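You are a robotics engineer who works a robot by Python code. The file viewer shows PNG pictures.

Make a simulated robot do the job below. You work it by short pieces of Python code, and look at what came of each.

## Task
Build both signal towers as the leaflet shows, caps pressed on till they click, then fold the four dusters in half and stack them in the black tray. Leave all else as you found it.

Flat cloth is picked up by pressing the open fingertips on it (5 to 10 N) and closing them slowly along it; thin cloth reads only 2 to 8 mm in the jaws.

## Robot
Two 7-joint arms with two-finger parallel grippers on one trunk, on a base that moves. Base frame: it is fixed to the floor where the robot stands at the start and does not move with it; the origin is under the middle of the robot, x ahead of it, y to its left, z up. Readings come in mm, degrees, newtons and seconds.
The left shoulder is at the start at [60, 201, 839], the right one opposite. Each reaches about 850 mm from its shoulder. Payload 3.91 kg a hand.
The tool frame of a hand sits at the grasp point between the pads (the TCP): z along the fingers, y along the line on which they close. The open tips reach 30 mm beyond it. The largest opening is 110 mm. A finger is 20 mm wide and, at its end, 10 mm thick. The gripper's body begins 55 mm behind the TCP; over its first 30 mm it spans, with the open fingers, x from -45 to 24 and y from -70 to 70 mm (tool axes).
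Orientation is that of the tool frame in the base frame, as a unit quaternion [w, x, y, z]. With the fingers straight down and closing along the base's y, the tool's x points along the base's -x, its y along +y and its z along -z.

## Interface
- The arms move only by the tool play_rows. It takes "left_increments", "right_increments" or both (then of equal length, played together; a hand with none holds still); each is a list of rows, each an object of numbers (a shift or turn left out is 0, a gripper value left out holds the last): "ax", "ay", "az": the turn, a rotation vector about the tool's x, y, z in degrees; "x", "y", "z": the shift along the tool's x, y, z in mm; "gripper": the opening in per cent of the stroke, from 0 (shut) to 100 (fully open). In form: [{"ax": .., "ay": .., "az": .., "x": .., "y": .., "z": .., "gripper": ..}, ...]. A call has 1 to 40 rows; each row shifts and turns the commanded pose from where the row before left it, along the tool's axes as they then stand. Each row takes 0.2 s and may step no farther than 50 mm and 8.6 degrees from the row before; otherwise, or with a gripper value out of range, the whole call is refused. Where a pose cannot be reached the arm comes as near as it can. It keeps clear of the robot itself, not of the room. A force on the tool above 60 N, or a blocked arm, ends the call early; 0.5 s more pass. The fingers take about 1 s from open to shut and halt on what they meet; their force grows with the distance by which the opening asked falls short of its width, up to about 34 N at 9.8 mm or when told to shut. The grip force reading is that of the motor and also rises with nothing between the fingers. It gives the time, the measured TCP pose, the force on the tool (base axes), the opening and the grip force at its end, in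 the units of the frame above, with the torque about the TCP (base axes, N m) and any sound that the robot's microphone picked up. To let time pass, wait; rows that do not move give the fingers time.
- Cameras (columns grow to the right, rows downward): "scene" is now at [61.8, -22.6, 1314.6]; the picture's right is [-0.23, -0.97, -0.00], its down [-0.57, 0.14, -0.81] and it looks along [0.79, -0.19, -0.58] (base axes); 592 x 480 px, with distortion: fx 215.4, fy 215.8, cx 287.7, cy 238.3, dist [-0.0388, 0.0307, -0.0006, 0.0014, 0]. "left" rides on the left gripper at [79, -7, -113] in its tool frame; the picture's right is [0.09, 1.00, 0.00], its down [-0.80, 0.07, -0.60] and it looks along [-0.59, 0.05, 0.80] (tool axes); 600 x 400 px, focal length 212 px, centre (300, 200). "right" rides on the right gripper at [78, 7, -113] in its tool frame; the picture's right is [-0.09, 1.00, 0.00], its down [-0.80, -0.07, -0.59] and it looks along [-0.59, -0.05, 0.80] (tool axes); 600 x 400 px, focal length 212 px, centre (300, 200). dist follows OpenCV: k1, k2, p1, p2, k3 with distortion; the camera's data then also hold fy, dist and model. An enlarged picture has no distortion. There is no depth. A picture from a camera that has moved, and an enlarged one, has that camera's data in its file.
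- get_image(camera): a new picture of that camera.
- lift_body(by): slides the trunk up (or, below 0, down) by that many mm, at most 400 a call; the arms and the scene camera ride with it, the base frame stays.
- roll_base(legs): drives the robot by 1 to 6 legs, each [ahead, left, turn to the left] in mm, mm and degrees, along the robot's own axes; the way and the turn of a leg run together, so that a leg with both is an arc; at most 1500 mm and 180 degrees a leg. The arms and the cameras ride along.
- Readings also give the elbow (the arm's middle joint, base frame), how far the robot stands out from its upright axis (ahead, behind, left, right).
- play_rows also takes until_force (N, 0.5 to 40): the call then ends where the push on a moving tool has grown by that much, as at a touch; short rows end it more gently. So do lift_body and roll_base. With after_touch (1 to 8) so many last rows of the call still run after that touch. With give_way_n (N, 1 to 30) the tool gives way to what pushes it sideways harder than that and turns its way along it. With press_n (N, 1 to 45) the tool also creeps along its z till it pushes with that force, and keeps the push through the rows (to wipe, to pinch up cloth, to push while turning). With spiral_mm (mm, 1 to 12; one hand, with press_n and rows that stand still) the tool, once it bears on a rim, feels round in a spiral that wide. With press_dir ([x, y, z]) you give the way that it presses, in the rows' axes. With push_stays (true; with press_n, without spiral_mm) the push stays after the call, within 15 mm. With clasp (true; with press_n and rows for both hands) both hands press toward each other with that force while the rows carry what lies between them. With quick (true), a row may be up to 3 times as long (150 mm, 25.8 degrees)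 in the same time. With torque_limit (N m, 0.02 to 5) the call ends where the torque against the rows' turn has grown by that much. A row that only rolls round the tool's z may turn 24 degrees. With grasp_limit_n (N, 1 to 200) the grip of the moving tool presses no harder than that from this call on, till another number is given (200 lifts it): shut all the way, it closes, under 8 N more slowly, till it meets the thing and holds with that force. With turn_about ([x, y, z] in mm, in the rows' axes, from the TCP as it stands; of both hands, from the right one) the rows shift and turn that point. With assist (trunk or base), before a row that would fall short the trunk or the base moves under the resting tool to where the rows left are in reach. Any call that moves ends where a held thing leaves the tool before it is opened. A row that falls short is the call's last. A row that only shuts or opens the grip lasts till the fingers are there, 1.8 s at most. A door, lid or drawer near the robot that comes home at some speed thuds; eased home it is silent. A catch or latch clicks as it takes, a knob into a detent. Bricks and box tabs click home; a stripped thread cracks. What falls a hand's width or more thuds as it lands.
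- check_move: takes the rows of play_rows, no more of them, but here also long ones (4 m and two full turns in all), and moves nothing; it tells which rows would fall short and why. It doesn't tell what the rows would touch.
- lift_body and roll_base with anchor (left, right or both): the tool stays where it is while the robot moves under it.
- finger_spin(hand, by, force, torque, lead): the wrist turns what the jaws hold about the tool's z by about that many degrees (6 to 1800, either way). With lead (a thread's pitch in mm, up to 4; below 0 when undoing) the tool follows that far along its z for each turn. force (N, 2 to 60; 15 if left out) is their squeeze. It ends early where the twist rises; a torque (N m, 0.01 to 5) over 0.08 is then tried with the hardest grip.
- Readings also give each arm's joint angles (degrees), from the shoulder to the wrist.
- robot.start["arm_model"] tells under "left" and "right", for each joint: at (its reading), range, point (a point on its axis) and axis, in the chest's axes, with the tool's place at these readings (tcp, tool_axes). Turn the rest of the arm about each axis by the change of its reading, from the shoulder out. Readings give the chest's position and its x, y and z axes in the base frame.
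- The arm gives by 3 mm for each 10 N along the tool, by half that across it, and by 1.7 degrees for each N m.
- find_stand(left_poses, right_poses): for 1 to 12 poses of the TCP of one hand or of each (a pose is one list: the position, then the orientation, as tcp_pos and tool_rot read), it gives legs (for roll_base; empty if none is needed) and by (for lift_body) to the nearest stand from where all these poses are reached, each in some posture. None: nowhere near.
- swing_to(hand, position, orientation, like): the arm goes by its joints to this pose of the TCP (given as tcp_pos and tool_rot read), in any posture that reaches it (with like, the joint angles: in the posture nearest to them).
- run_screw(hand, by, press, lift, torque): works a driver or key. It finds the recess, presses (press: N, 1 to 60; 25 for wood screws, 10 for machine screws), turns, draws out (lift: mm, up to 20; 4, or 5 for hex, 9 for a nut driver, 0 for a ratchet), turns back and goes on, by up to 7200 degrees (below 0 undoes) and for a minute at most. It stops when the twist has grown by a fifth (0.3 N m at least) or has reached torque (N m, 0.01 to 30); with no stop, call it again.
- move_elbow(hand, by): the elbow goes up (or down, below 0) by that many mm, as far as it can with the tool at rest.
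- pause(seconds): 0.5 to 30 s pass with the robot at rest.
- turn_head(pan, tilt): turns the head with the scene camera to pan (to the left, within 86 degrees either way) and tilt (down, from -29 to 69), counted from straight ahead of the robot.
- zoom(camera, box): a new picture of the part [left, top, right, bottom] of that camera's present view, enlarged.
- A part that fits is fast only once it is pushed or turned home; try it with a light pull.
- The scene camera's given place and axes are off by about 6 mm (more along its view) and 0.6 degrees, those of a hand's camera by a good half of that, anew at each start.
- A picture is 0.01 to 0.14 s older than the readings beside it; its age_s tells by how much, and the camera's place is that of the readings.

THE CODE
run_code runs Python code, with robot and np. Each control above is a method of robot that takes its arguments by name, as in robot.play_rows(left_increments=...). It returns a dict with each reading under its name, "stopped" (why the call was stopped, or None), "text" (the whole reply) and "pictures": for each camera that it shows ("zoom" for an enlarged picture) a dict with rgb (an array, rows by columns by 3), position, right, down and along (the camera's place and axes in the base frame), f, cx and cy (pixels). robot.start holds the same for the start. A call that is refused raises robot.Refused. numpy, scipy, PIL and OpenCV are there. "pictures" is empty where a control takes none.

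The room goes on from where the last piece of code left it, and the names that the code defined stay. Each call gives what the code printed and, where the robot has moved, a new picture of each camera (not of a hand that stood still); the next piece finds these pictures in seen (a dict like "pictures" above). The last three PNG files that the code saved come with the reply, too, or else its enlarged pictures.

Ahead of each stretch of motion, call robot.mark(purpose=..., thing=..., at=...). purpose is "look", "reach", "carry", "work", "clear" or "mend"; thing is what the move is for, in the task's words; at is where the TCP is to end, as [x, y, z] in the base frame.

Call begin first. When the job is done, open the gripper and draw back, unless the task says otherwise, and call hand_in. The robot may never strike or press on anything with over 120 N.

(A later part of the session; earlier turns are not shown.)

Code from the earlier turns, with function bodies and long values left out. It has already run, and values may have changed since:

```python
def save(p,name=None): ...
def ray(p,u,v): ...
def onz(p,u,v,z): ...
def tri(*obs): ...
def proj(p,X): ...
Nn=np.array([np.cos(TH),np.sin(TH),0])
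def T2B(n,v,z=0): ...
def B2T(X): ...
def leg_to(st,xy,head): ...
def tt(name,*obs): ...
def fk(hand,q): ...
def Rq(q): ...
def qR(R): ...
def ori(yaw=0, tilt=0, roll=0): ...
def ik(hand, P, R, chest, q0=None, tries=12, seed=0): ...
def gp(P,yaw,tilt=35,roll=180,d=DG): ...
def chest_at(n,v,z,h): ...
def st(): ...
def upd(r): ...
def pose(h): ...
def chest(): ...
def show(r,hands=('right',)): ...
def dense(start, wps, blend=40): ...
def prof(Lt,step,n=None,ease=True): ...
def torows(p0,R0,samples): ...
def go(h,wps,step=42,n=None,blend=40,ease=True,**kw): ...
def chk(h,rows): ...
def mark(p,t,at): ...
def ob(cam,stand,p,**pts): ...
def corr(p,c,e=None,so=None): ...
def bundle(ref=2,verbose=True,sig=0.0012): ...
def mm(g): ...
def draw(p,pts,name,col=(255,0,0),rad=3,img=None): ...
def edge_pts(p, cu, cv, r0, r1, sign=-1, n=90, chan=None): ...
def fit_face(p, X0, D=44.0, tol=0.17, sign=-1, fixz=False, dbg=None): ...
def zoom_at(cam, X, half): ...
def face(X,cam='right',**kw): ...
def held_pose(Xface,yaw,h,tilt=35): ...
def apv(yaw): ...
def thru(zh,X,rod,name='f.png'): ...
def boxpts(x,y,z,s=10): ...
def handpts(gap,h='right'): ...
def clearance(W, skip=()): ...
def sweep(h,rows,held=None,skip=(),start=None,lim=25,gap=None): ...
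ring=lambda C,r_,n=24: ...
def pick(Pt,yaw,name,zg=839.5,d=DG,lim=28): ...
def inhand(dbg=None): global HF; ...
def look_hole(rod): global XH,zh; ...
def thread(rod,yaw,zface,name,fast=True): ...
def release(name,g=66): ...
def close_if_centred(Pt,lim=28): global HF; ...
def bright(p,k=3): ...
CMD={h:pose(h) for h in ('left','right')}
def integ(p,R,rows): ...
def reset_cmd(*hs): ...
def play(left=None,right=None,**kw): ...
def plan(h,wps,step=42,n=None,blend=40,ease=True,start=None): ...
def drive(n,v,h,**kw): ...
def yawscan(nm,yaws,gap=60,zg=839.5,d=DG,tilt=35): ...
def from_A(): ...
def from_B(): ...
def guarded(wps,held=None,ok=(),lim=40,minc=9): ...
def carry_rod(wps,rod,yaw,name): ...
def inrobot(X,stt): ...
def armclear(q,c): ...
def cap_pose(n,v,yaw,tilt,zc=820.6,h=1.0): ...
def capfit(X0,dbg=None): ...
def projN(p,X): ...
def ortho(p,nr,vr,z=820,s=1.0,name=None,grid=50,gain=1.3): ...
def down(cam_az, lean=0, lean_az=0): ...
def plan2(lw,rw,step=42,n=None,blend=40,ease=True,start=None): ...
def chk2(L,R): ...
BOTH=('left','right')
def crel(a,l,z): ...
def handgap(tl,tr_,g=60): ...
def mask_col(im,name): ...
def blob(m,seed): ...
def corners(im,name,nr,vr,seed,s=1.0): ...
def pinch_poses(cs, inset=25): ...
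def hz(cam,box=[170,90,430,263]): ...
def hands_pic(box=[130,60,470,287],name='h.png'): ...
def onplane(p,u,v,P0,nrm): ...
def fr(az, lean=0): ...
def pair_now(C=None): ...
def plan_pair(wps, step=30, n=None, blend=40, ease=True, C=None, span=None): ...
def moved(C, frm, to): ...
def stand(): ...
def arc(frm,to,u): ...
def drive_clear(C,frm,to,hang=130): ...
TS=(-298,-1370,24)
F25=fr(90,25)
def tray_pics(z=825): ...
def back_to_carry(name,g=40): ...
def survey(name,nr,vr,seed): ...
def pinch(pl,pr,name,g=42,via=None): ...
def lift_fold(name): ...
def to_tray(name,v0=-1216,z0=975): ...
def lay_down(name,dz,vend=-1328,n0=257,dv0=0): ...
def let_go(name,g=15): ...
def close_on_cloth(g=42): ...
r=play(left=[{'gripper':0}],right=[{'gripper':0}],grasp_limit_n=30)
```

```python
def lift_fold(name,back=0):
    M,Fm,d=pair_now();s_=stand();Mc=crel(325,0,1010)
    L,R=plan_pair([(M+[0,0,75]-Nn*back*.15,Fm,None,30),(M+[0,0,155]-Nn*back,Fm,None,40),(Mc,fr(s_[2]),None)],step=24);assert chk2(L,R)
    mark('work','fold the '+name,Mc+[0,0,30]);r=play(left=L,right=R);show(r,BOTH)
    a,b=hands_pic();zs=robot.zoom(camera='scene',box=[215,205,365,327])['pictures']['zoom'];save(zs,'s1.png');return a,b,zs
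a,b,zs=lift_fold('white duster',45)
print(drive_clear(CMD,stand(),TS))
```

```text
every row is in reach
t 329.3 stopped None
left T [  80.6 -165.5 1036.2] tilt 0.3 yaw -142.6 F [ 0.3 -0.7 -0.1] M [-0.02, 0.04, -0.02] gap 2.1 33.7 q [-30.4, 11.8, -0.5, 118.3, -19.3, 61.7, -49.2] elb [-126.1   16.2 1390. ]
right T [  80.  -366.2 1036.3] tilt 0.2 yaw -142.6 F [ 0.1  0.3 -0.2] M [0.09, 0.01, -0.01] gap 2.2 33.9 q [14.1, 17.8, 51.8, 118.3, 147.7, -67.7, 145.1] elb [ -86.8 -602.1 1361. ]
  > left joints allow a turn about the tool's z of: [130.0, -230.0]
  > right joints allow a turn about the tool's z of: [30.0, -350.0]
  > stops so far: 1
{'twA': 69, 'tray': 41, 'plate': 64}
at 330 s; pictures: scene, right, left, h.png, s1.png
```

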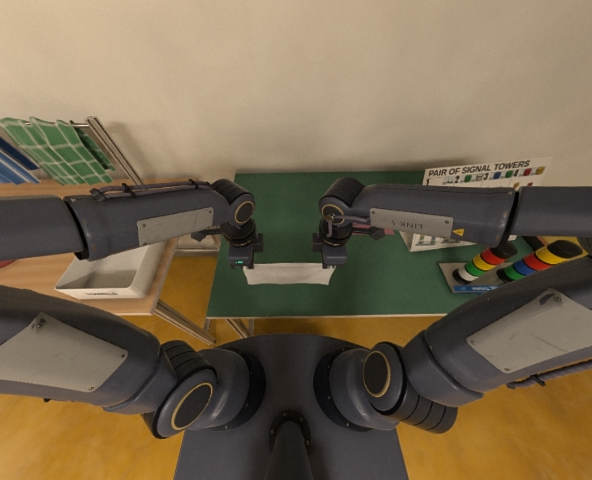

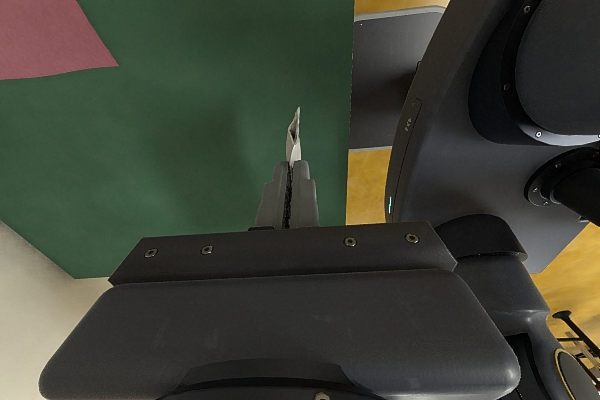

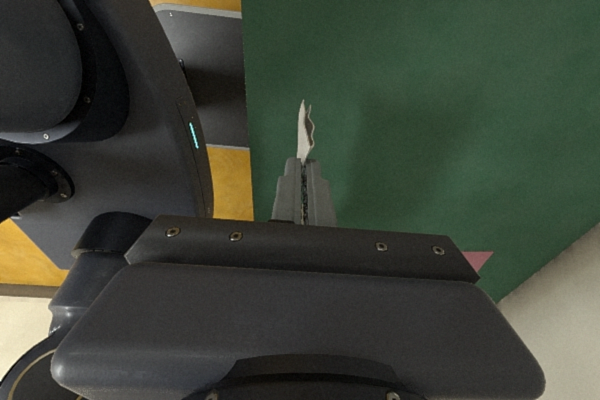

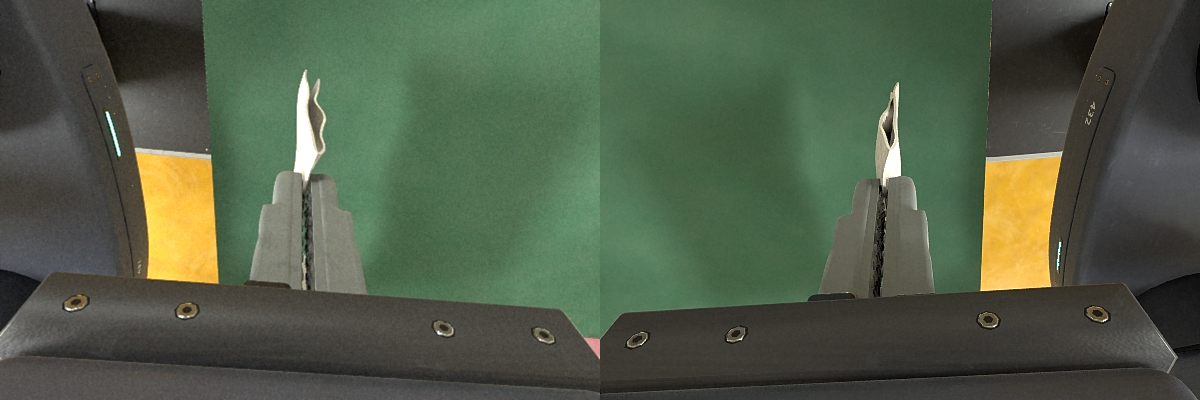

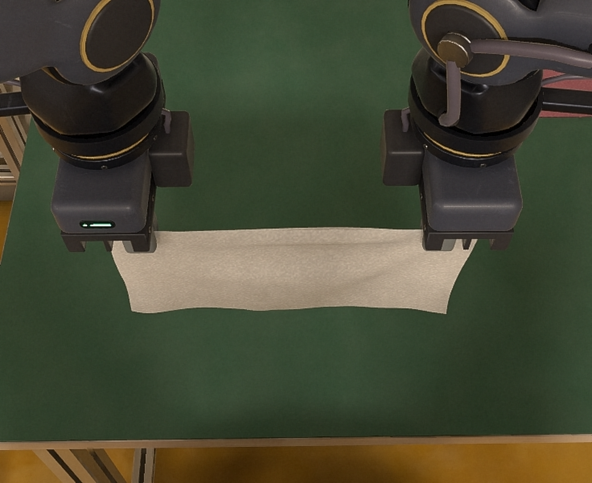

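```python
_ortho=ortho
def ortho(p,nr,vr,z=820,s=1.0,name=None,grid=50,gain=1.3): return _ortho(p,nr,vr,z,s,name,grid,float(gain))
to_tray('white duster')
```

```text
(np.float64(-318.2158647158046), np.float64(-1363.396275278458), 21.5) None 2.1 2.2
every row is in reach
t 341.7 stopped None
left T [  157.7 -1228.5  1002.5] tilt 25.0 yaw 90.0 F [-0.2  0.1 -0.7] M [-0.01, -0.03, -0.06] gap 1.9 33.8 q [-49.9, 56.8, -15.1, 71.1, -27.1, 76.3, 27.9] elb [ -114.4 -1218.9  1316. ]
right T [  357.8 -1229.5  1002.2] tilt 25.0 yaw 89.5 F [ 0.5  0.7 -1.5] M [-0.02, 0.1, -0.01] gap 2.1 33.5 q [15.4, 64.9, 56.5, 48.2, 130.0, -75.0, 43.6] elb [  134.5 -1538.2  1174. ]
  > left joints allow a turn about the tool's z of: [220.0, -190.0]
  > right joints allow a turn about the tool's z of: [140.0, -220.0]
  > stops so far: 1
at 343 s; pictures: scene, right, left, o.png, h.png
```

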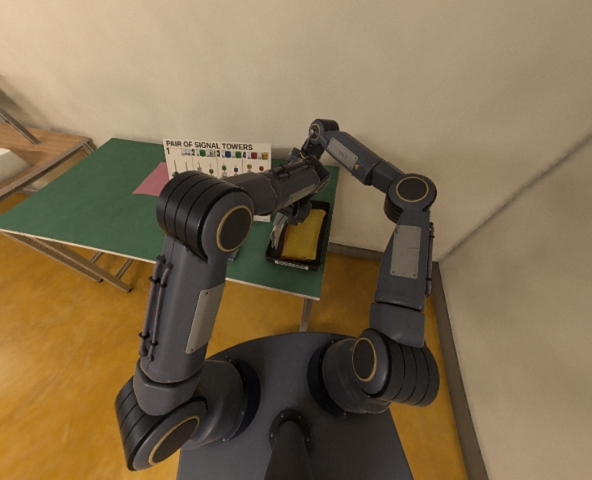

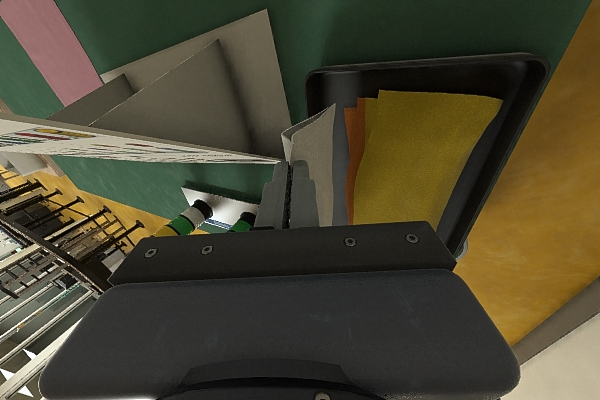

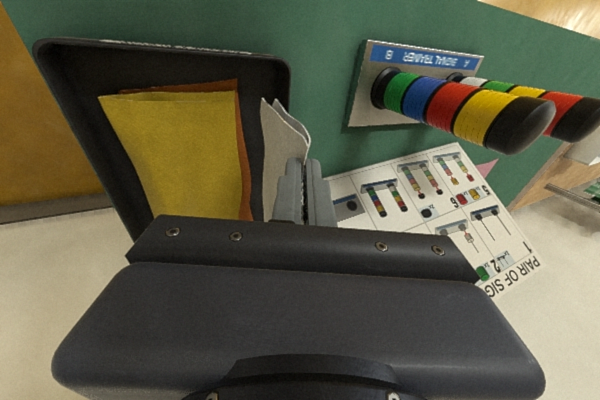

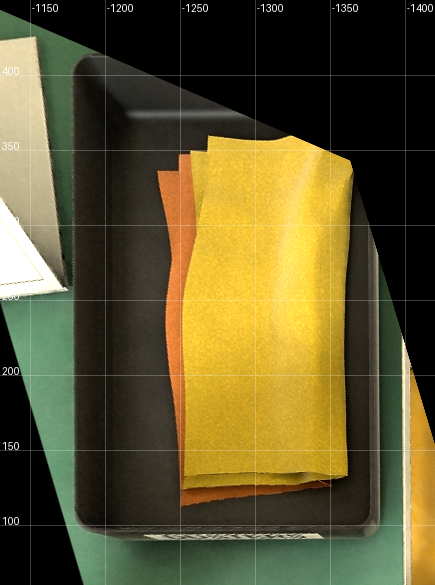

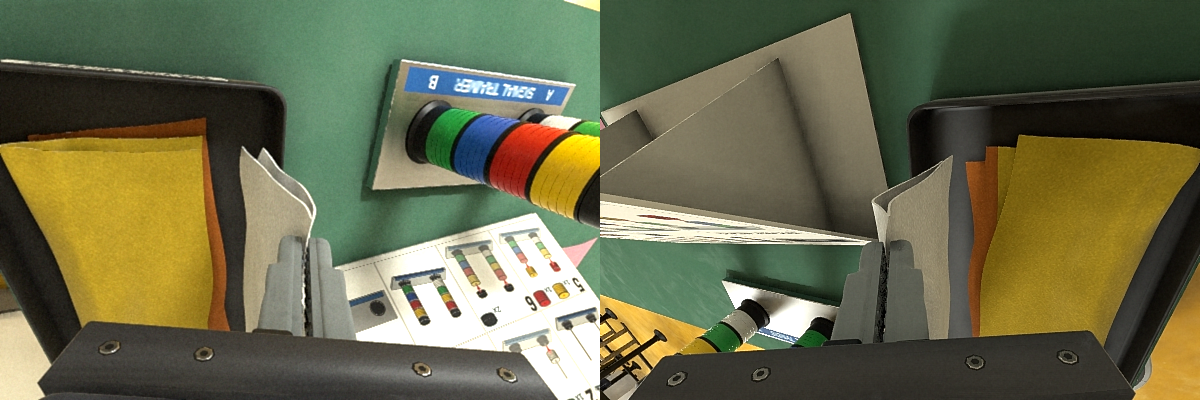

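```python
def lay_down(name,pts,n0=257):
    L,R=plan_pair([(T2B(n0,*pts[0]),F25,None,15),(T2B(n0,*pts[1]),F25,None,40),(T2B(n0,*pts[2]),F25,None)],step=12);assert chk2(L,R)
    mark('carry',name+' into the black tray',T2B(357,pts[2][0]-13,pts[2][1]+27));r=play(left=L,right=R);show(r,BOTH)
    hands_pic([150,40,500,273])
lay_down('white duster',[(-1224,949),(-1297,897),(-1341,850)],n0=258)
```

```text
every row is in reach
t 347.9 stopped None
left T [  158.  -1354.2   876.8] tilt 25.0 yaw 90.0 F [ 0.1  0.2 -0.5] M [0.01, 0.02, -0.04] gap 1.9 34.0 q [-55.7, 78.4, -11.7, 58.8, -23.4, 73.4, 39.9] elb [  -75.1 -1304.   1225. ]
right T [  358.2 -1353.5   877.6] tilt 25.0 yaw 90.0 F [ 0.3  1.1 -1.1] M [-0.08, 0.06, -0.01] gap 2.1 34.3 q [36.7, 66.9, 55.6, 64.8, 128.1, -62.7, 34.5] elb [  127.1 -1642.9  1128. ]
  > left joints allow a turn about the tool's z of: [230.0, -160.0]
  > right joints allow a turn about the tool's z of: [150.0, -210.0]
  > stops so far: 1
at 348 s; pictures: scene, right, left, h.png
```

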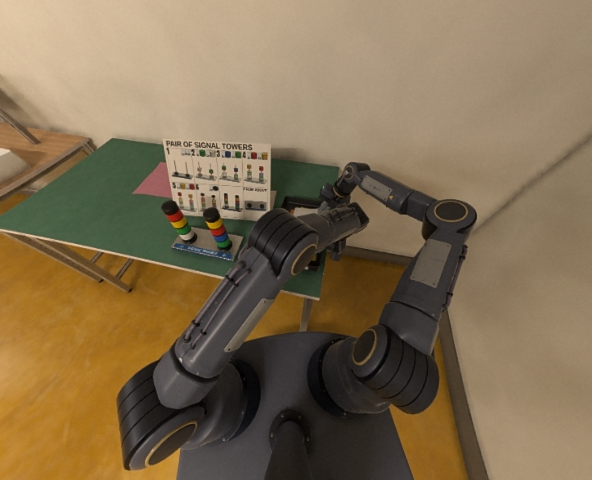

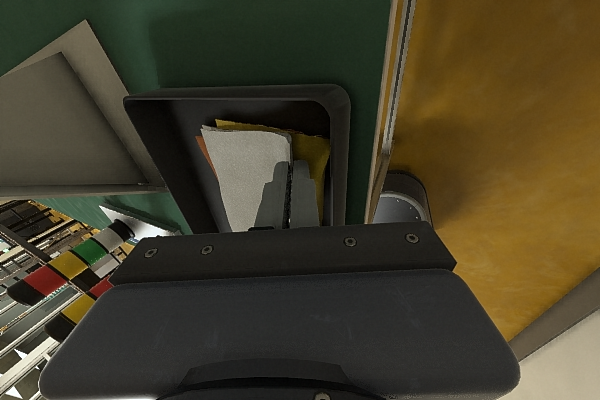

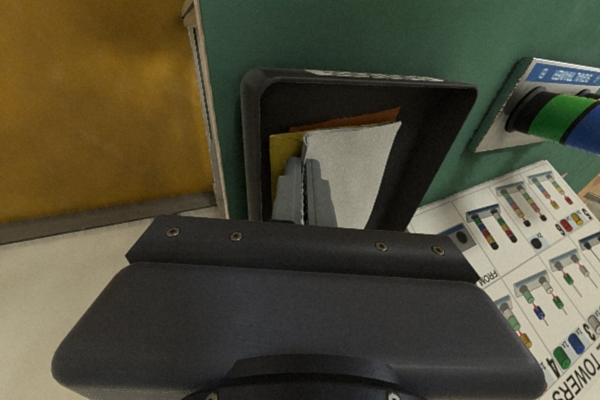

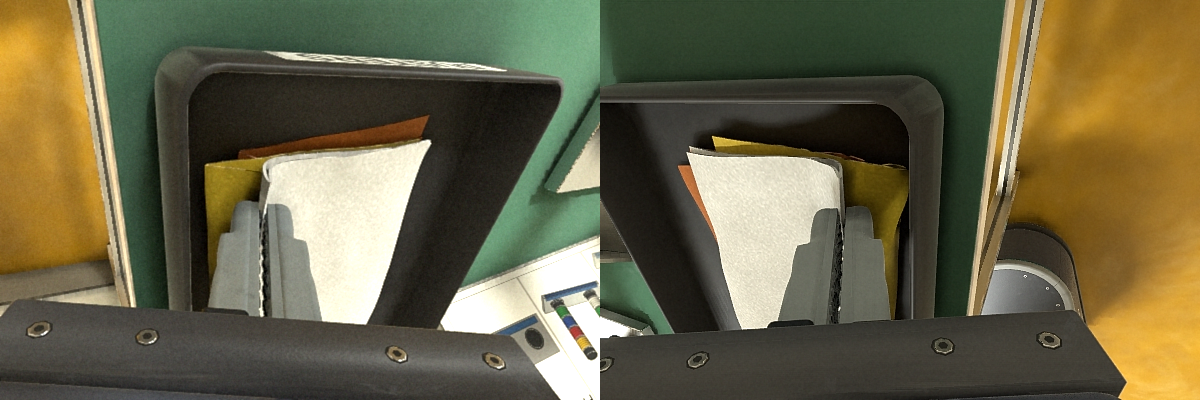

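```python
let_go('white duster')
```

```text
t 349.2 stopped None
left T [  158.1 -1353.8   876.9] tilt 25.1 yaw 90.2 F [-0.1  0.3 -0.5] M [-0.01, -0.02, -0.01] gap 15.0 0.1 q [-55.6, 78.4, -11.7, 58.7, -23.3, 73.6, 39.8] elb [  -75.1 -1304.   1225. ]
right T [  358.6 -1353.9   877.4] tilt 25.1 yaw 90.3 F [ 0.5  0.8 -1. ] M [-0.03, 0.07, 0.02] gap 15.1 0.0 q [36.7, 67.0, 55.6, 64.6, 128.2, -62.8, 34.3] elb [  127.1 -1642.9  1128. ]
  > left joints allow a turn about the tool's z of: [230.0, -160.0]
  > right joints allow a turn about the tool's z of: [150.0, -210.0]
  > stops so far: 1
at 351 s; pictures: scene, right, left, h.png, t.png
```

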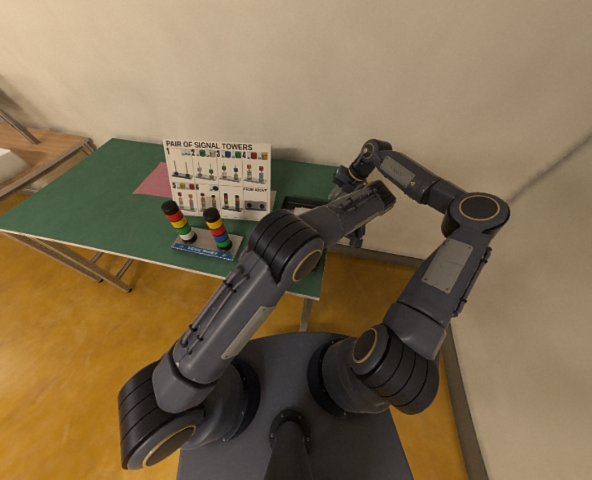

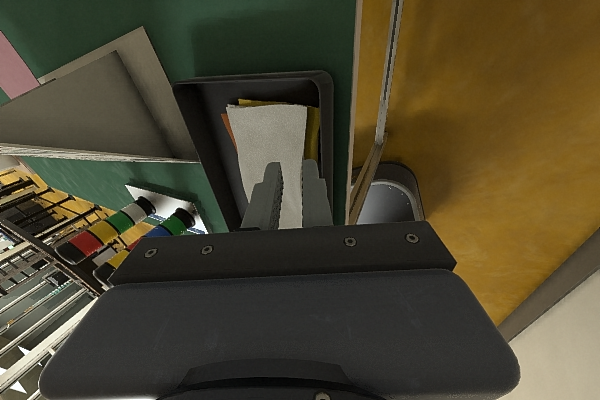

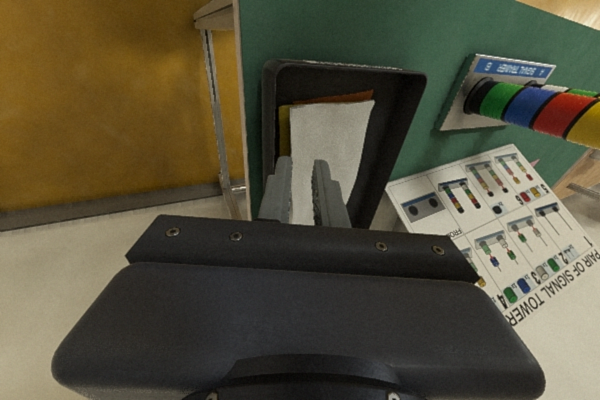

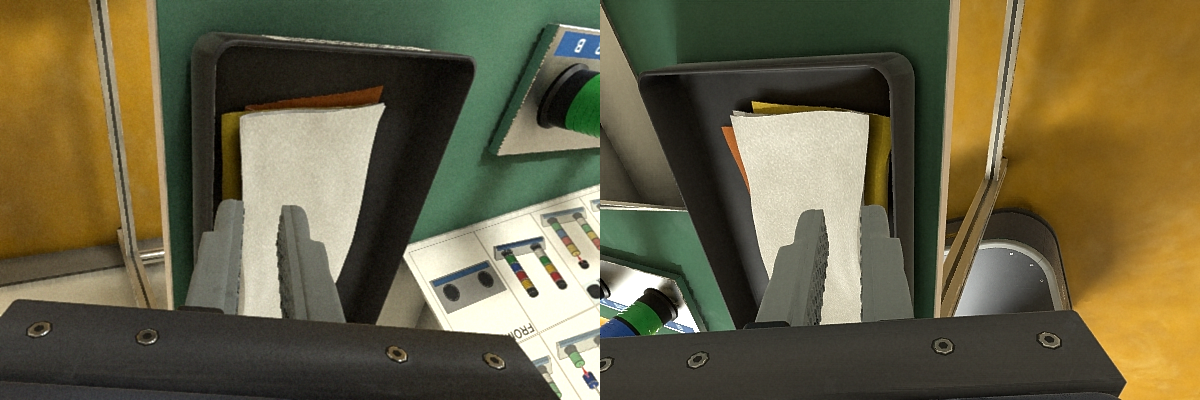

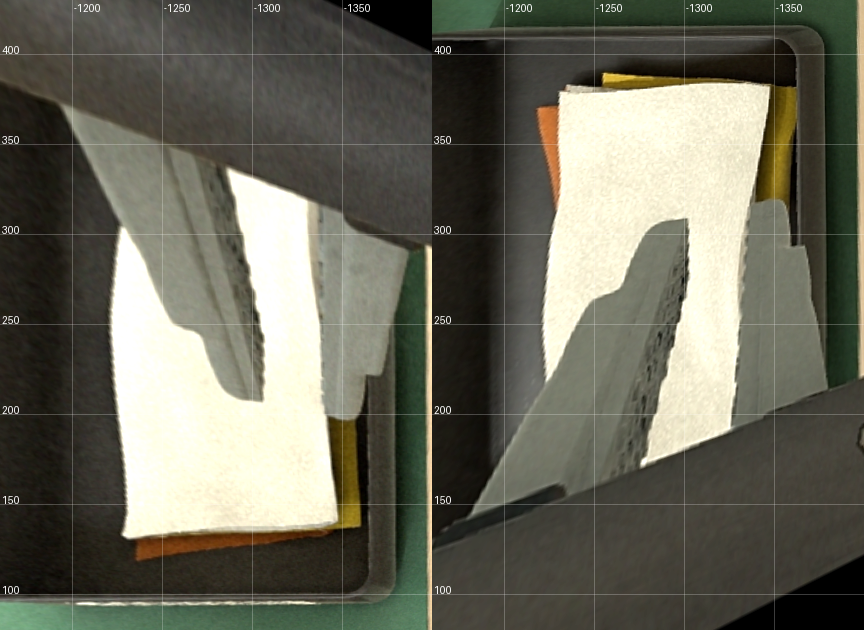

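```python
s_=stand();hd=s_[2]
PL,PR=crel(350,140,1092),crel(390,-70,1092)
M,Fm,d=pair_now()
lw=[(T2B(110,-1280,1050),down(150,10,-90),mm(42),70),(PL,down(90+hd),None)]
rw=[(T2B(270,-1370,1050),down(8,10,-90),mm(80),70),(PR,down(hd),mm(110))]
L,R=plan2(lw,rw,step=40);assert chk2(L,R);sweep('left',L,lim=50);sweep('right',R,lim=50)
print(handgap(integ(*CMD['left'],L),integ(*CMD['right'],R),100))
C1={'left':integ(*CMD['left'],L)[-1],'right':integ(*CMD['right'],R)[-1]}
PS=(-262,-520,0);print(drive_clear(C1,s_,PS,hang=0))
```

```text
every row is in reach
13 rows; near: {}
13 rows; near: {}
[60, 55, 45, 35, 26, 21, 22, 25, 28, 33, 41, 52, 60, 65]
{'rodA': 58, 'rodB': 65, 'twA': 41, 'twB': 45}
at 351 s; pictures: scene
```

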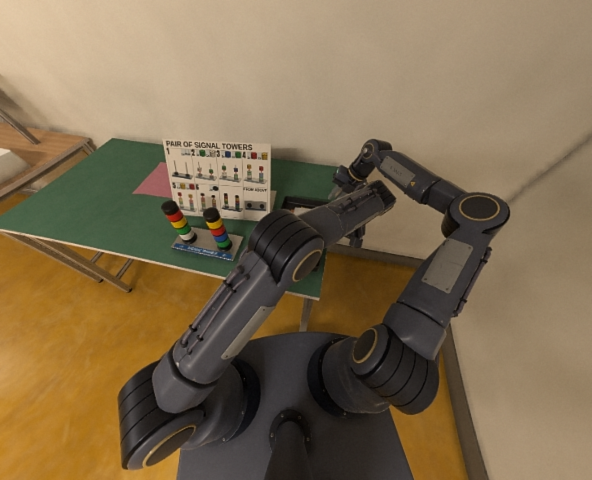

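```python
lw=[(T2B(85,-1255,1050),down(150,10,-90),mm(42),70),(PL,down(90+hd),None)]
rw=[(T2B(290,-1375,1050),down(8,10,-90),mm(80),70),(PR,down(hd),mm(110))]
L,R=plan2(lw,rw,step=40);assert chk2(L,R);sweep('left',L,lim=50)
g=handgap(integ(*CMD['left'],L),integ(*CMD['right'],R),100);print(g);assert min(g)>40
mark('reach','pink duster',PR);r=play(left=L,right=R);show(r,BOTH)
mark('reach','pink duster',T2B(128,-590,1092))
r=drive(*PS);print(stand(),r['stopped'])
r=upd(robot.turn_head(pan=0,tilt=54))
survey('pink',(250,620),(-760,-400),(440,-570))
```

```text
every row is in reach
13 rows; near: {}
[60, 58, 54, 51, 48, 47, 49, 50, 48, 49, 52, 57, 62, 65]
t 354.8 stopped None
left T [  -40.1 -1106.5  1091.7] tilt 0.1 yaw 48.3 F [ 0.6 -0.3 -0.9] M [0.03, 0.1, 0.0] gap 42.0 0.0 q [-24.2, 7.3, 1.3, 109.4, -19.1, 73.0, -57.5] elb [ -335.2 -1050.   1388. ]
right T [   73.8 -1285.7  1092.2] tilt 0.2 yaw 3.2 F [ 0.   0.  -0.1] M [0.0, 0.01, 0.0] gap 108.5 0.1 q [15.2, 33.8, 66.3, 98.9, 136.8, -87.1, 61.9] elb [   35.3 -1595.5  1314. ]
  > left joints allow a turn about the tool's z of: [110.0, -230.0]
  > right joints allow a turn about the tool's z of: [120.0, -250.0]
  > stops so far: 1
(np.float64(-258.8426231962696), np.float64(-517.4378672042412), -0.3000000000000007) None
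scene [[311.0, -444.0], [322.0, -527.0], [570.0, -552.0], [558.0, -439.0]] [ 448.5 -487.9] 22156
right attempt to get argmax of an empty sequence
left [[309.0, -445.0], [323.0, -670.0], [564.0, -679.0], [555.0, -441.0]] [ 441.6 -558.6] 56783
at 361 s; pictures: scene, right, left, o.png
```

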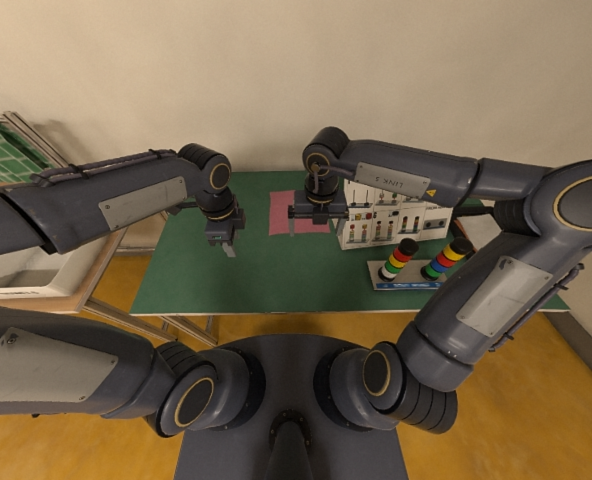

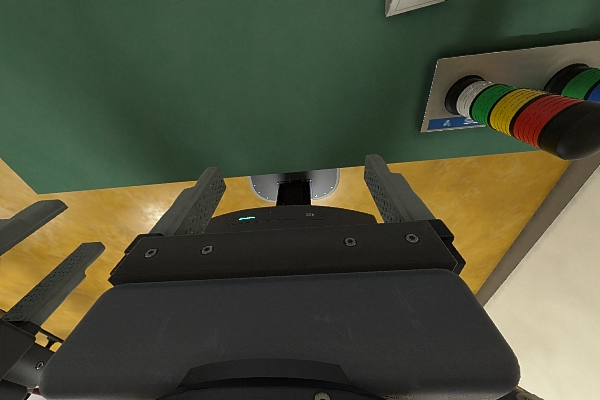

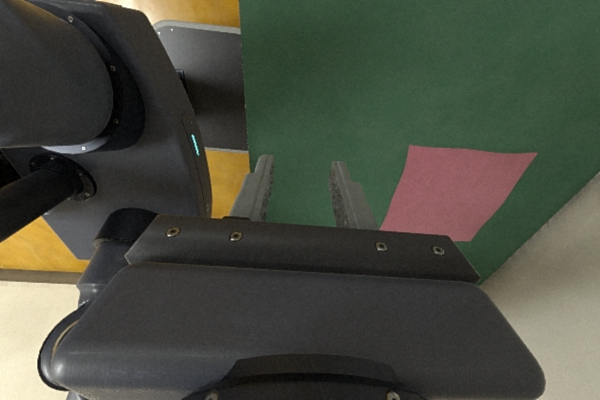

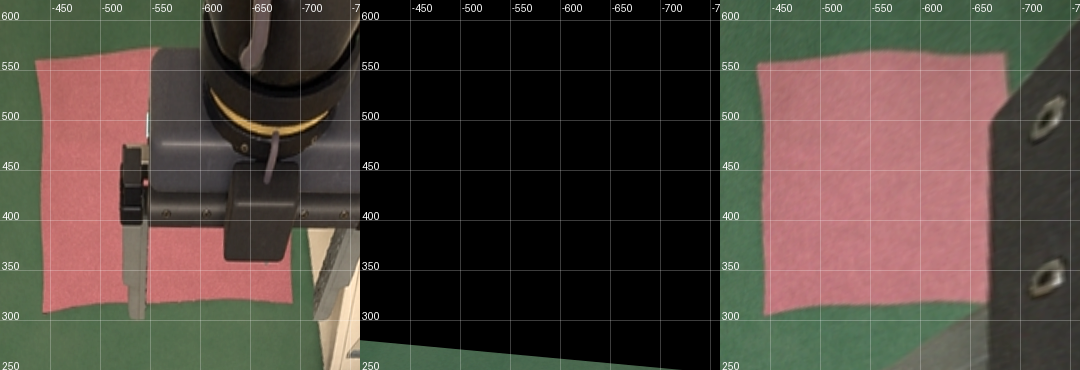

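```python
Rd=down(1.5);Pd=T2B(343,-568,854)
rows=guarded([(Pd+[0,0,75],Rd,None,45),(Pd,Rd,None)])
mark('reach','pink duster',Pd);r=play(right=rows);show(r)
mark('work','slide the pink duster clear of the leaflet',T2B(115,-535,852))
r=play(right=[{'z':0}]*3,press_n=5);show(r);reset_cmd('right')
p0,R0=CMD['right'];Pe=T2B(115,-535,p0[2])
rows=plan('right',[(Pe,R0,None)],step=14);sweep('right',rows,lim=60)
print(handgap([CMD['left']]*(len(rows)+1),integ(p0,R0,rows),110))
r=play(right=rows,press_n=5);show(r);reset_cmd('right')
save(robot.zoom(camera='scene',box=[215,195,365,317])['pictures']['zoom'],'s0.png')
```

```text
11 rows; near: {}
t 363.2 stopped None
right T [ 342.8 -567.7  853.5] tilt 0.2 yaw 128.3 F [-0.  -0.4  0. ] M [0.06, 0.0, 0.0] gap 108.5 0.0 q [5.2, 75.5, 45.4, 60.4, 112.9, -75.6, 43.2] elb [ 127.1 -781.5 1137. ]
  > right joints allow a turn about the tool's z of: [150.0, -210.0]
  > stops so far: 1
t 364.1 stopped None
right T [ 342.7 -567.3  851.6] tilt 0.0 yaw 0.0 F [-0.9 -1.1  6.1] M [-0.03, 0.07, 0.02] gap 108.5 0.0 q [5.1, 75.7, 45.3, 60.3, 112.8, -75.5, 43.2] elb [ 127.3 -780.5 1136. ]
  > right joints allow a turn about the tool's z of: [150.0, -210.0]
  > stops so far: 1
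19 rows; near: {}
[186, 182, 173, 163, 153, 144, 136, 127, 119, 111, 105, 100, 94, 86, 80, 76, 71, 68, 67, 66]
t 368.3 stopped None
right T [ 118.1 -535.4  851.7] tilt 0.4 yaw 11.7 F [ 4.6 -1.5  5.8] M [-0.03, -0.03, 0.01] gap 108.5 0.0 q [4.9, 60.8, 43.7, 111.6, 107.5, -59.9, 84.3] elb [  94.9 -805.  1214. ]
  > right joints allow a turn about the tool's z of: [130.0, -260.0]
  > stops so far: 1
at 368 s; pictures: scene, right, s0.png
```

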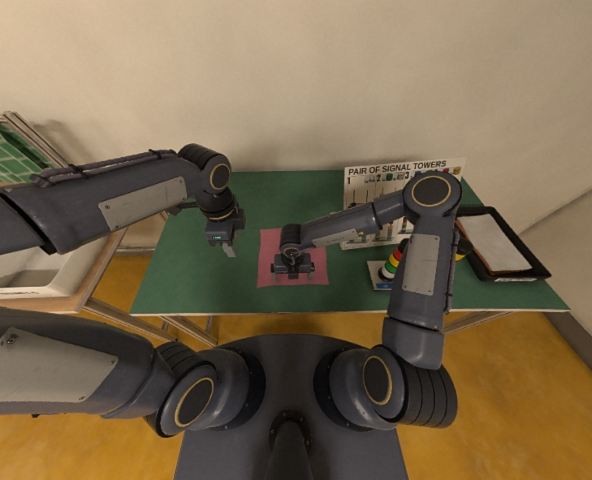

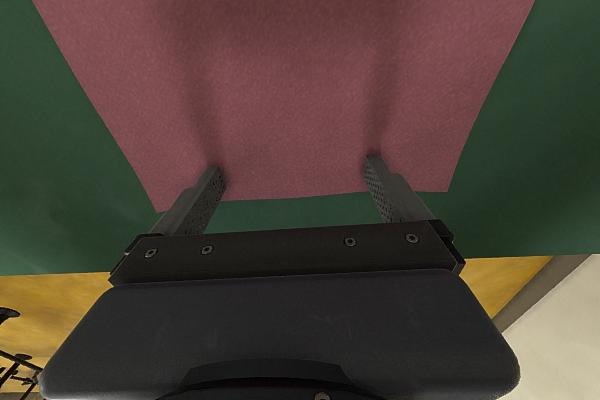

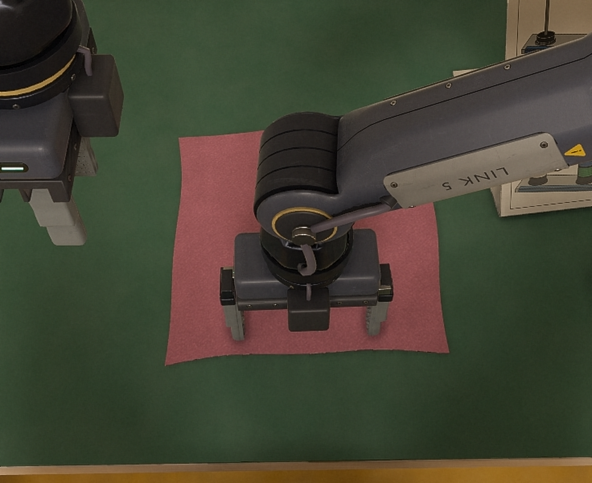

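```python
zs=robot.zoom(camera='scene',box=[215,195,365,317])['pictures']['zoom'];q=corr(zs,'scene')
for uv in ((165,365),(450,352),(178,138)): print(B2T(onz(q,*uv,820)))
q=corr(seen['right'],'right')
FLp,FRp=B2T(onz(q,157,213,820)),B2T(onz(q,448,191,820));print(FLp,FRp)
old=np.array([[308,-446],[318.5,-693],[567.5,-683],[557,-441]]);sh=np.array([118.1-342.7,-535.4+567.3]);print(old+sh)
```

```text
[  84.4 -410.8  820. ]
[  93.5 -661.3  820. ]
[ 335.7 -405.1  820. ]
[  84.7 -411.2  820. ] [  94.  -660.7  820. ]
[[  83.4 -414.1]
 [  93.9 -661.1]
 [ 342.9 -651.1]
 [ 332.4 -409.1]]
at 368 s; pictures: 486_zoom.png
```

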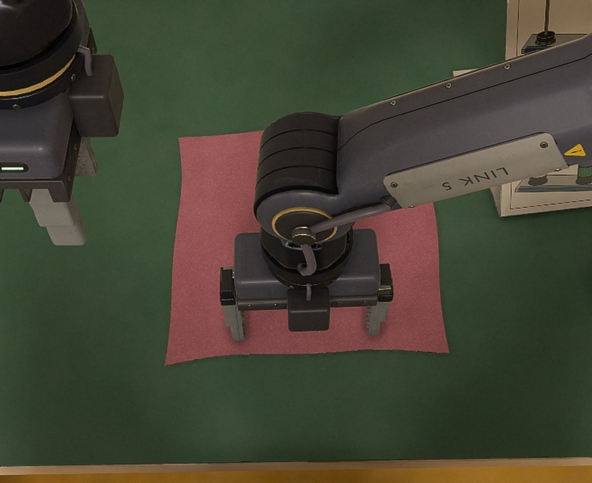

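```python
pl,pr=np.array([211.,-436]),np.array([218.,-636]);d=pl-pr;az=np.degrees(np.arctan2(d[1],d[0]))
PL,PR=T2B(*pl,854),T2B(*pr,854);RL,RR=down(az),down(az-180)
p0,R0=CMD['right']
lw=[(T2B(190,-400,990),RL,mm(42),50),(PL+[0,0,40],RL,None,20),(PL,RL,None)]
rw=[(p0+[0,0,35],R0,None,20),(T2B(190,-625,905),down(az-180+10),mm(42),30),(PR+[0,0,22],RR,None,15),(PR,RR,None)]
L,R=plan2(lw,rw,step=38);assert chk2(L,R);sweep('right',R,lim=80)
g=handgap(integ(*CMD['left'],L),integ(*CMD['right'],R),80);print(g);assert min(g)>35
print([round(B2T(p)[2]) for p,_ in integ(*CMD['right'],R)],[round(x['gripper']) for x in R])
mark('reach','pink duster',PR);r=play(left=L,right=R,grasp_limit_n=200);show(r,BOTH);assert not r['stopped']
mark('work','pinch up the pink duster',PR-[0,0,3])
r=play(left=[{'z':0}]*3,right=[{'z':0}]*3,press_n=7.5);show(r,BOTH)
close_on_cloth()
```

```text
every row is in reach
17 rows; near: {'foot': (65, 16), 'leaflet': (64, 15)}
[67, 57, 35, 33, 39, 43, 48, 54, 57, 58, 51, 42, 40, 41, 46, 54, 60, 60]
Traceback (most recent call last):
  File "code102", line 8, in <module>
    g=handgap(integ(*CMD['left'],L),integ(*CMD['right'],R),80);print(g);assert min(g)>35
                                                                               ^^^^^^^^^
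AssertionError
at 368 s; pictures: scene
```

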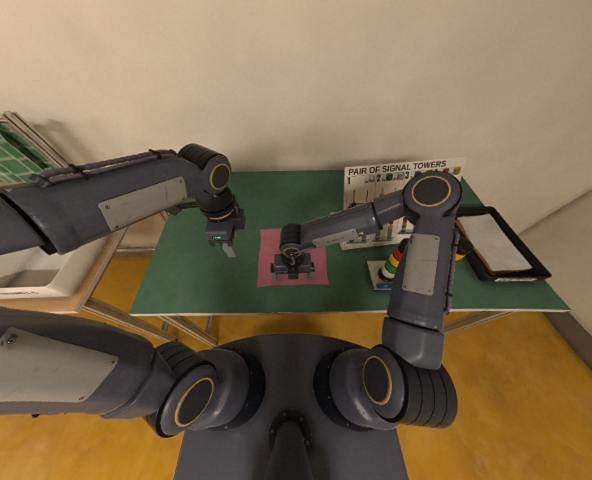

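```python
lw=[(T2B(165,-355,1020),RL,mm(42),60),(PL+[0,0,40],RL,None,25),(PL,RL,None)]
L,R=plan2(lw,rw,step=38);assert chk2(L,R)
g=handgap(integ(*CMD['left'],L),integ(*CMD['right'],R),80);print(g);assert min(g)>38
print([round(B2T(p)[2]) for p,_ in integ(*CMD['right'],R)],[round(x['gripper']) for x in R])
mark('reach','pink duster',PR);r=play(left=L,right=R,grasp_limit_n=200);show(r,BOTH);assert not r['stopped']
mark('work','pinch up the pink duster',PR-[0,0,3])
r=play(left=[{'z':0}]*3,right=[{'z':0}]*3,press_n=7.5);show(r,BOTH)
close_on_cloth()
```

```text
every row is in reach
[67, 59, 42, 50, 63, 72, 78, 83, 83, 74, 62, 53, 49, 47, 47, 54, 60, 60]
[852, 866, 886, 889, 890, 892, 893, 894, 896, 897, 899, 900, 902, 903, 901, 887, 868, 854] [100, 99, 94, 89, 84, 79, 74, 69, 64, 59, 54, 48, 43, 38, 38, 38, 38]
t 372.2 stopped None
left T [ 211.1 -435.9  854.2] tilt 0.2 yaw -141.6 F [ 0.3 -0.1 -0.1] M [0.01, 0.05, 0.0] gap 42.0 0.1 q [-17.8, 49.4, -4.7, 98.9, -25.0, 39.8, -52.9] elb [  46.8 -320.  1300. ]
right T [ 215.7 -636.6  851.9] tilt 0.2 yaw 173.4 F [ 1.  -0.7  1.2] M [0.03, -0.01, -0.01] gap 42.4 0.0 q [10.9, 53.1, 30.7, 99.1, 121.6, -54.5, 142.4] elb [  66.4 -841.9 1240. ]
  > left joints allow a turn about the tool's z of: [140.0, -290.0]
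  > right joints allow a turn about the tool's z of: [60.0, -320.0]
  > stops so far: 1
t 373.1 stopped None
left T [ 210.8 -436.1  851.5] tilt 0.2 yaw -96.6 F [-0.2 -0.4  8.2] M [0.09, 0.01, 0.01] gap 42.0 0.0 q [-17.8, 49.8, -4.8, 98.9, -25.2, 39.2, -52.7] elb [  48.7 -320.5 1299. ]
right T [ 215.7 -636.5  851.5] tilt 0.2 yaw -96.5 F [-0.2 -3.1 10.8] M [-0.1, -0.03, -0.06] gap 42.4 0.1 q [10.8, 53.3, 30.5, 99.0, 121.4, -54.4, 142.4] elb [  66.4 -841.9 1240. ]
  > left joints allow a turn about the tool's z of: [140.0, -290.0]
  > right joints allow a turn about the tool's z of: [60.0, -320.0]
  > stops so far: 1
t 383.1 stopped None
left T [ 211.4 -436.4  851.5] tilt 0.5 yaw 52.5 F [1.9 1.2 7.9] M [0.12, 0.04, 0.0] gap 5.8 3.7 q [-18.2, 49.9, -5.1, 99.0, -25.6, 39.0, -52.2] elb [  48.2 -322.5 1299. ]
right T [ 215.2 -635.6  851.5] tilt 0.1 yaw -141.5 F [-0.6 -1.3  8.7] M [-0.04, -0.02, -0.03] gap 2.2 32.7 q [10.6, 53.2, 30.4, 99.1, 121.6, -54.3, 142.3] elb [  66.6 -840.9 1240. ]
  > left joints allow a turn about the tool's z of: [140.0, -290.0]
  > right joints allow a turn about the tool's z of: [60.0, -320.0]
  > stops so far: 1
at 383 s; pictures: scene, right, left, h.png, s0.png
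```

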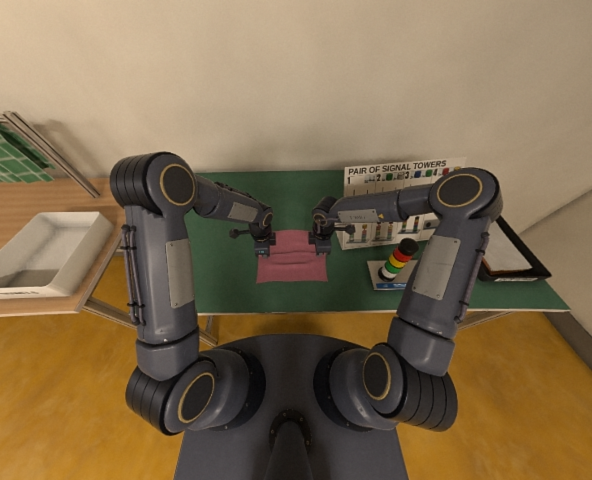

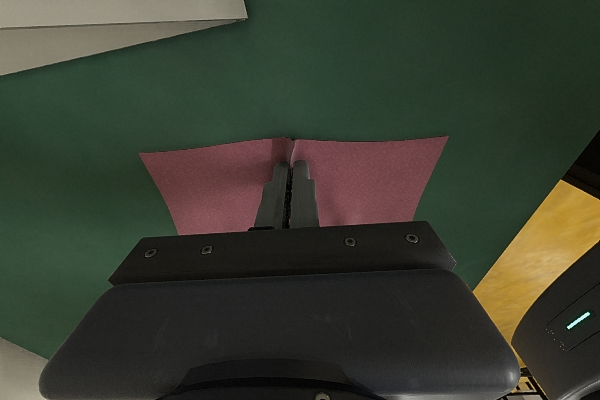

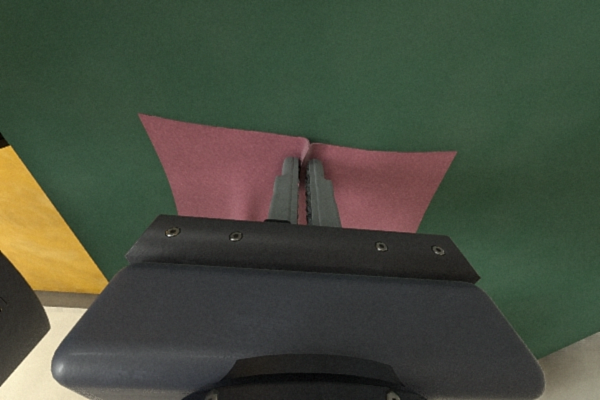

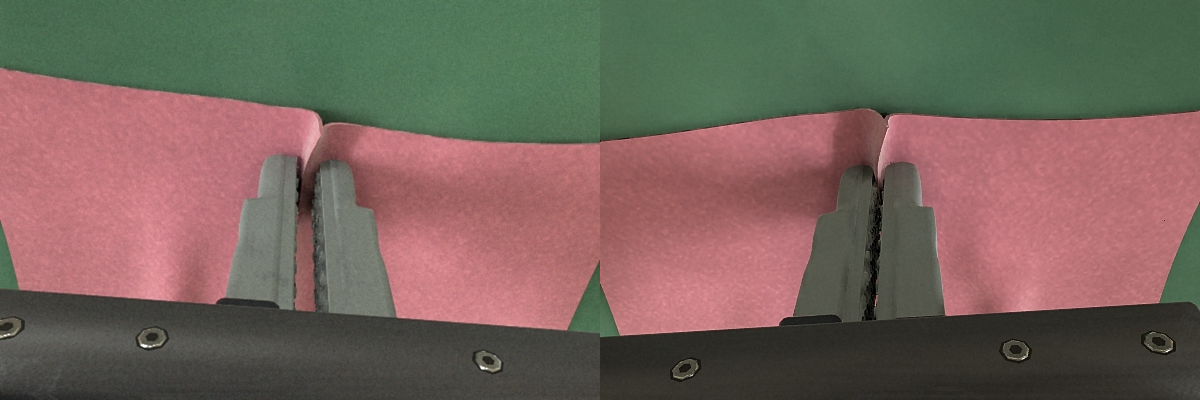

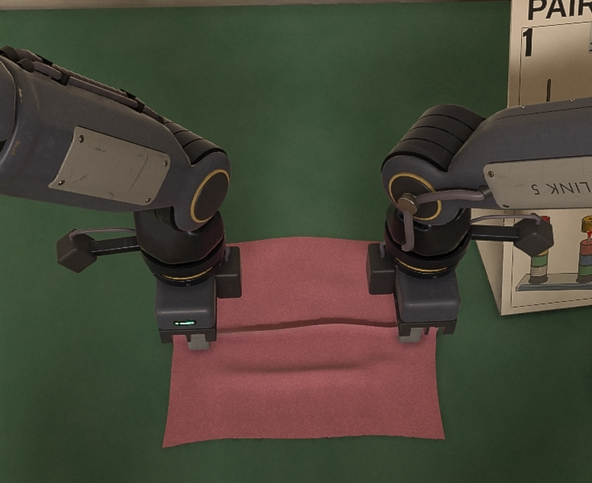

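```python
r=play(left=[{'gripper':0}],right=[{'gripper':0}],grasp_limit_n=30);show(r,BOTH)
assert r['left_grasp_force']>15 and r['right_grasp_force']>15 and r['left_finger_gap']>1.5
a,b,zs=lift_fold('pink duster',0)
print(drive_clear(CMD,stand(),TS))
```

```text
t 383.8 stopped None
left T [ 211.9 -436.   851.5] tilt 0.2 yaw -51.7 F [ 2.7 -0.9  5.5] M [0.06, -0.02, -0.02] gap 2.2 23.0 q [-17.5, 49.8, -4.7, 98.8, -25.3, 39.2, -52.9] elb [  49.  -319.6 1299. ]
right T [ 215.3 -635.6  851.5] tilt 0.2 yaw 173.5 F [-0.8 -1.1  9.1] M [-0.02, -0.0, -0.03] gap 2.2 32.3 q [10.6, 53.2, 30.4, 99.1, 121.6, -54.3, 142.3] elb [  66.6 -840.9 1240. ]
  > left joints allow a turn about the tool's z of: [140.0, -290.0]
  > right joints allow a turn about the tool's z of: [60.0, -320.0]
  > stops so far: 1
every row is in reach
t 387.4 stopped None
left T [  69.5 -422.3 1037.3] tilt 0.7 yaw -133.1 F [ 0.7 -0.8 -0.5] M [-0.01, 0.12, 0.01] gap 2.1 34.4 q [-26.8, 11.7, 3.4, 118.1, -19.7, 62.1, -48.6] elb [-135.9 -236.9 1389. ]
right T [  69.  -623.4 1037.2] tilt 0.2 yaw -142.6 F [ 0.4  0.3 -0.3] M [0.08, 0.04, 0.01] gap 2.2 33.0 q [11.2, 16.7, 48.0, 118.1, 149.0, -67.2, 143.3] elb [-104.1 -852.1 1365. ]
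  > left joints allow a turn about the tool's z of: [130.0, -230.0]
  > right joints allow a turn about the tool's z of: [30.0, -350.0]
  > stops so far: 1
{'twA': 53, 'twB': 63, 'tray': 40, 'plate': 52}
at 389 s; pictures: scene, right, left, h.png, s1.png
```

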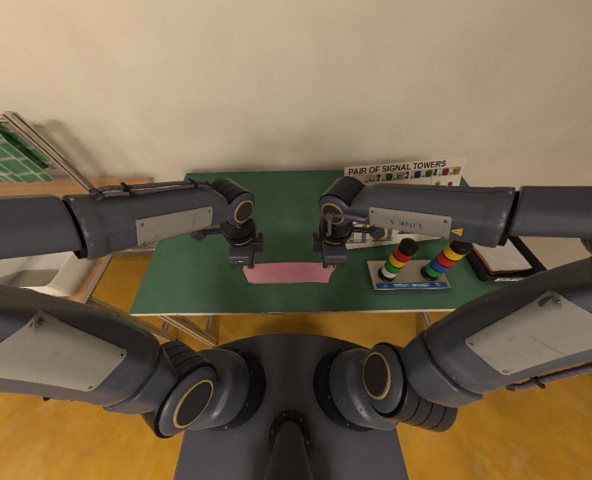

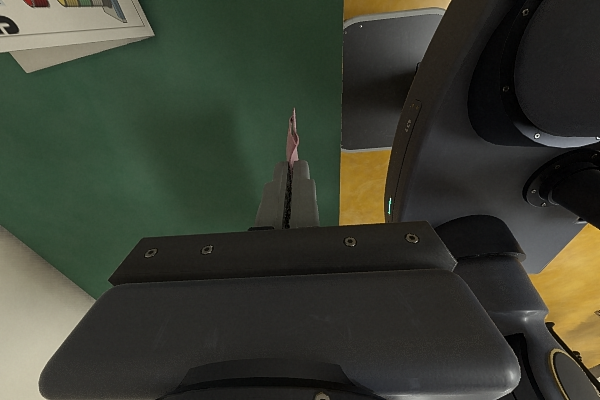

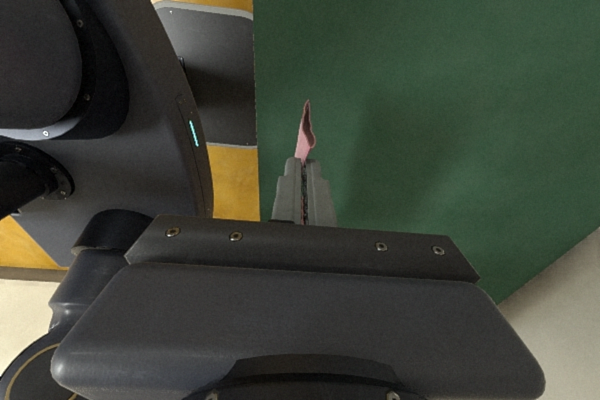

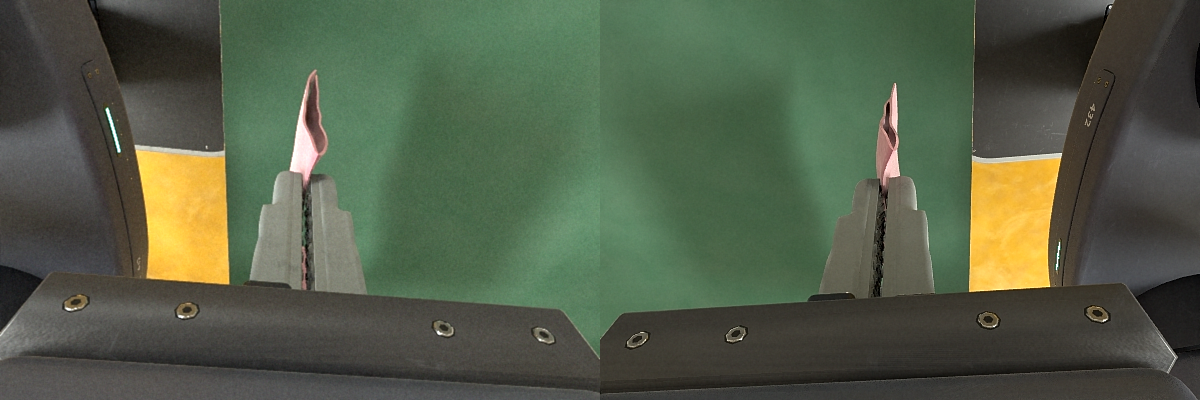

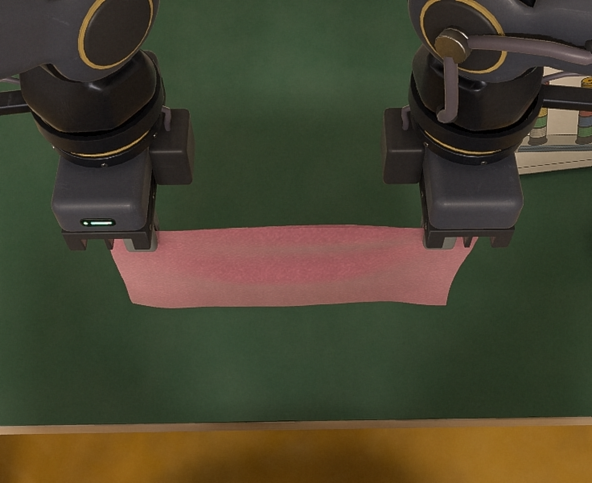

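```python
to_tray('pink duster',v0=-1220,z0=978)
```

```text
(np.float64(-291.51755576117296), np.float64(-1381.213410260352), 24.700000000000003) None 2.1 2.1
every row is in reach
t 398.4 stopped None
left T [  156.8 -1232.   1005.3] tilt 24.9 yaw 89.9 F [ 0.1 -0.  -0.8] M [0.02, 0.0, -0.04] gap 2.1 34.1 q [-49.9, 53.6, -10.6, 76.3, -30.8, 75.2, 29.8] elb [ -108.3 -1215.4  1327. ]
right T [  356.8 -1232.1  1004.6] tilt 24.8 yaw 90.0 F [ 0.4  0.6 -1.8] M [0.0, 0.08, -0.01] gap 2.1 32.8 q [19.6, 59.2, 54.2, 58.9, 132.9, -70.0, 48.6] elb [  159.1 -1562.4  1197. ]
  > left joints allow a turn about the tool's z of: [220.0, -190.0]
  > right joints allow a turn about the tool's z of: [130.0, -220.0]
  > stops so far: 1
at 400 s; pictures: scene, right, left, o.png, h.png
```

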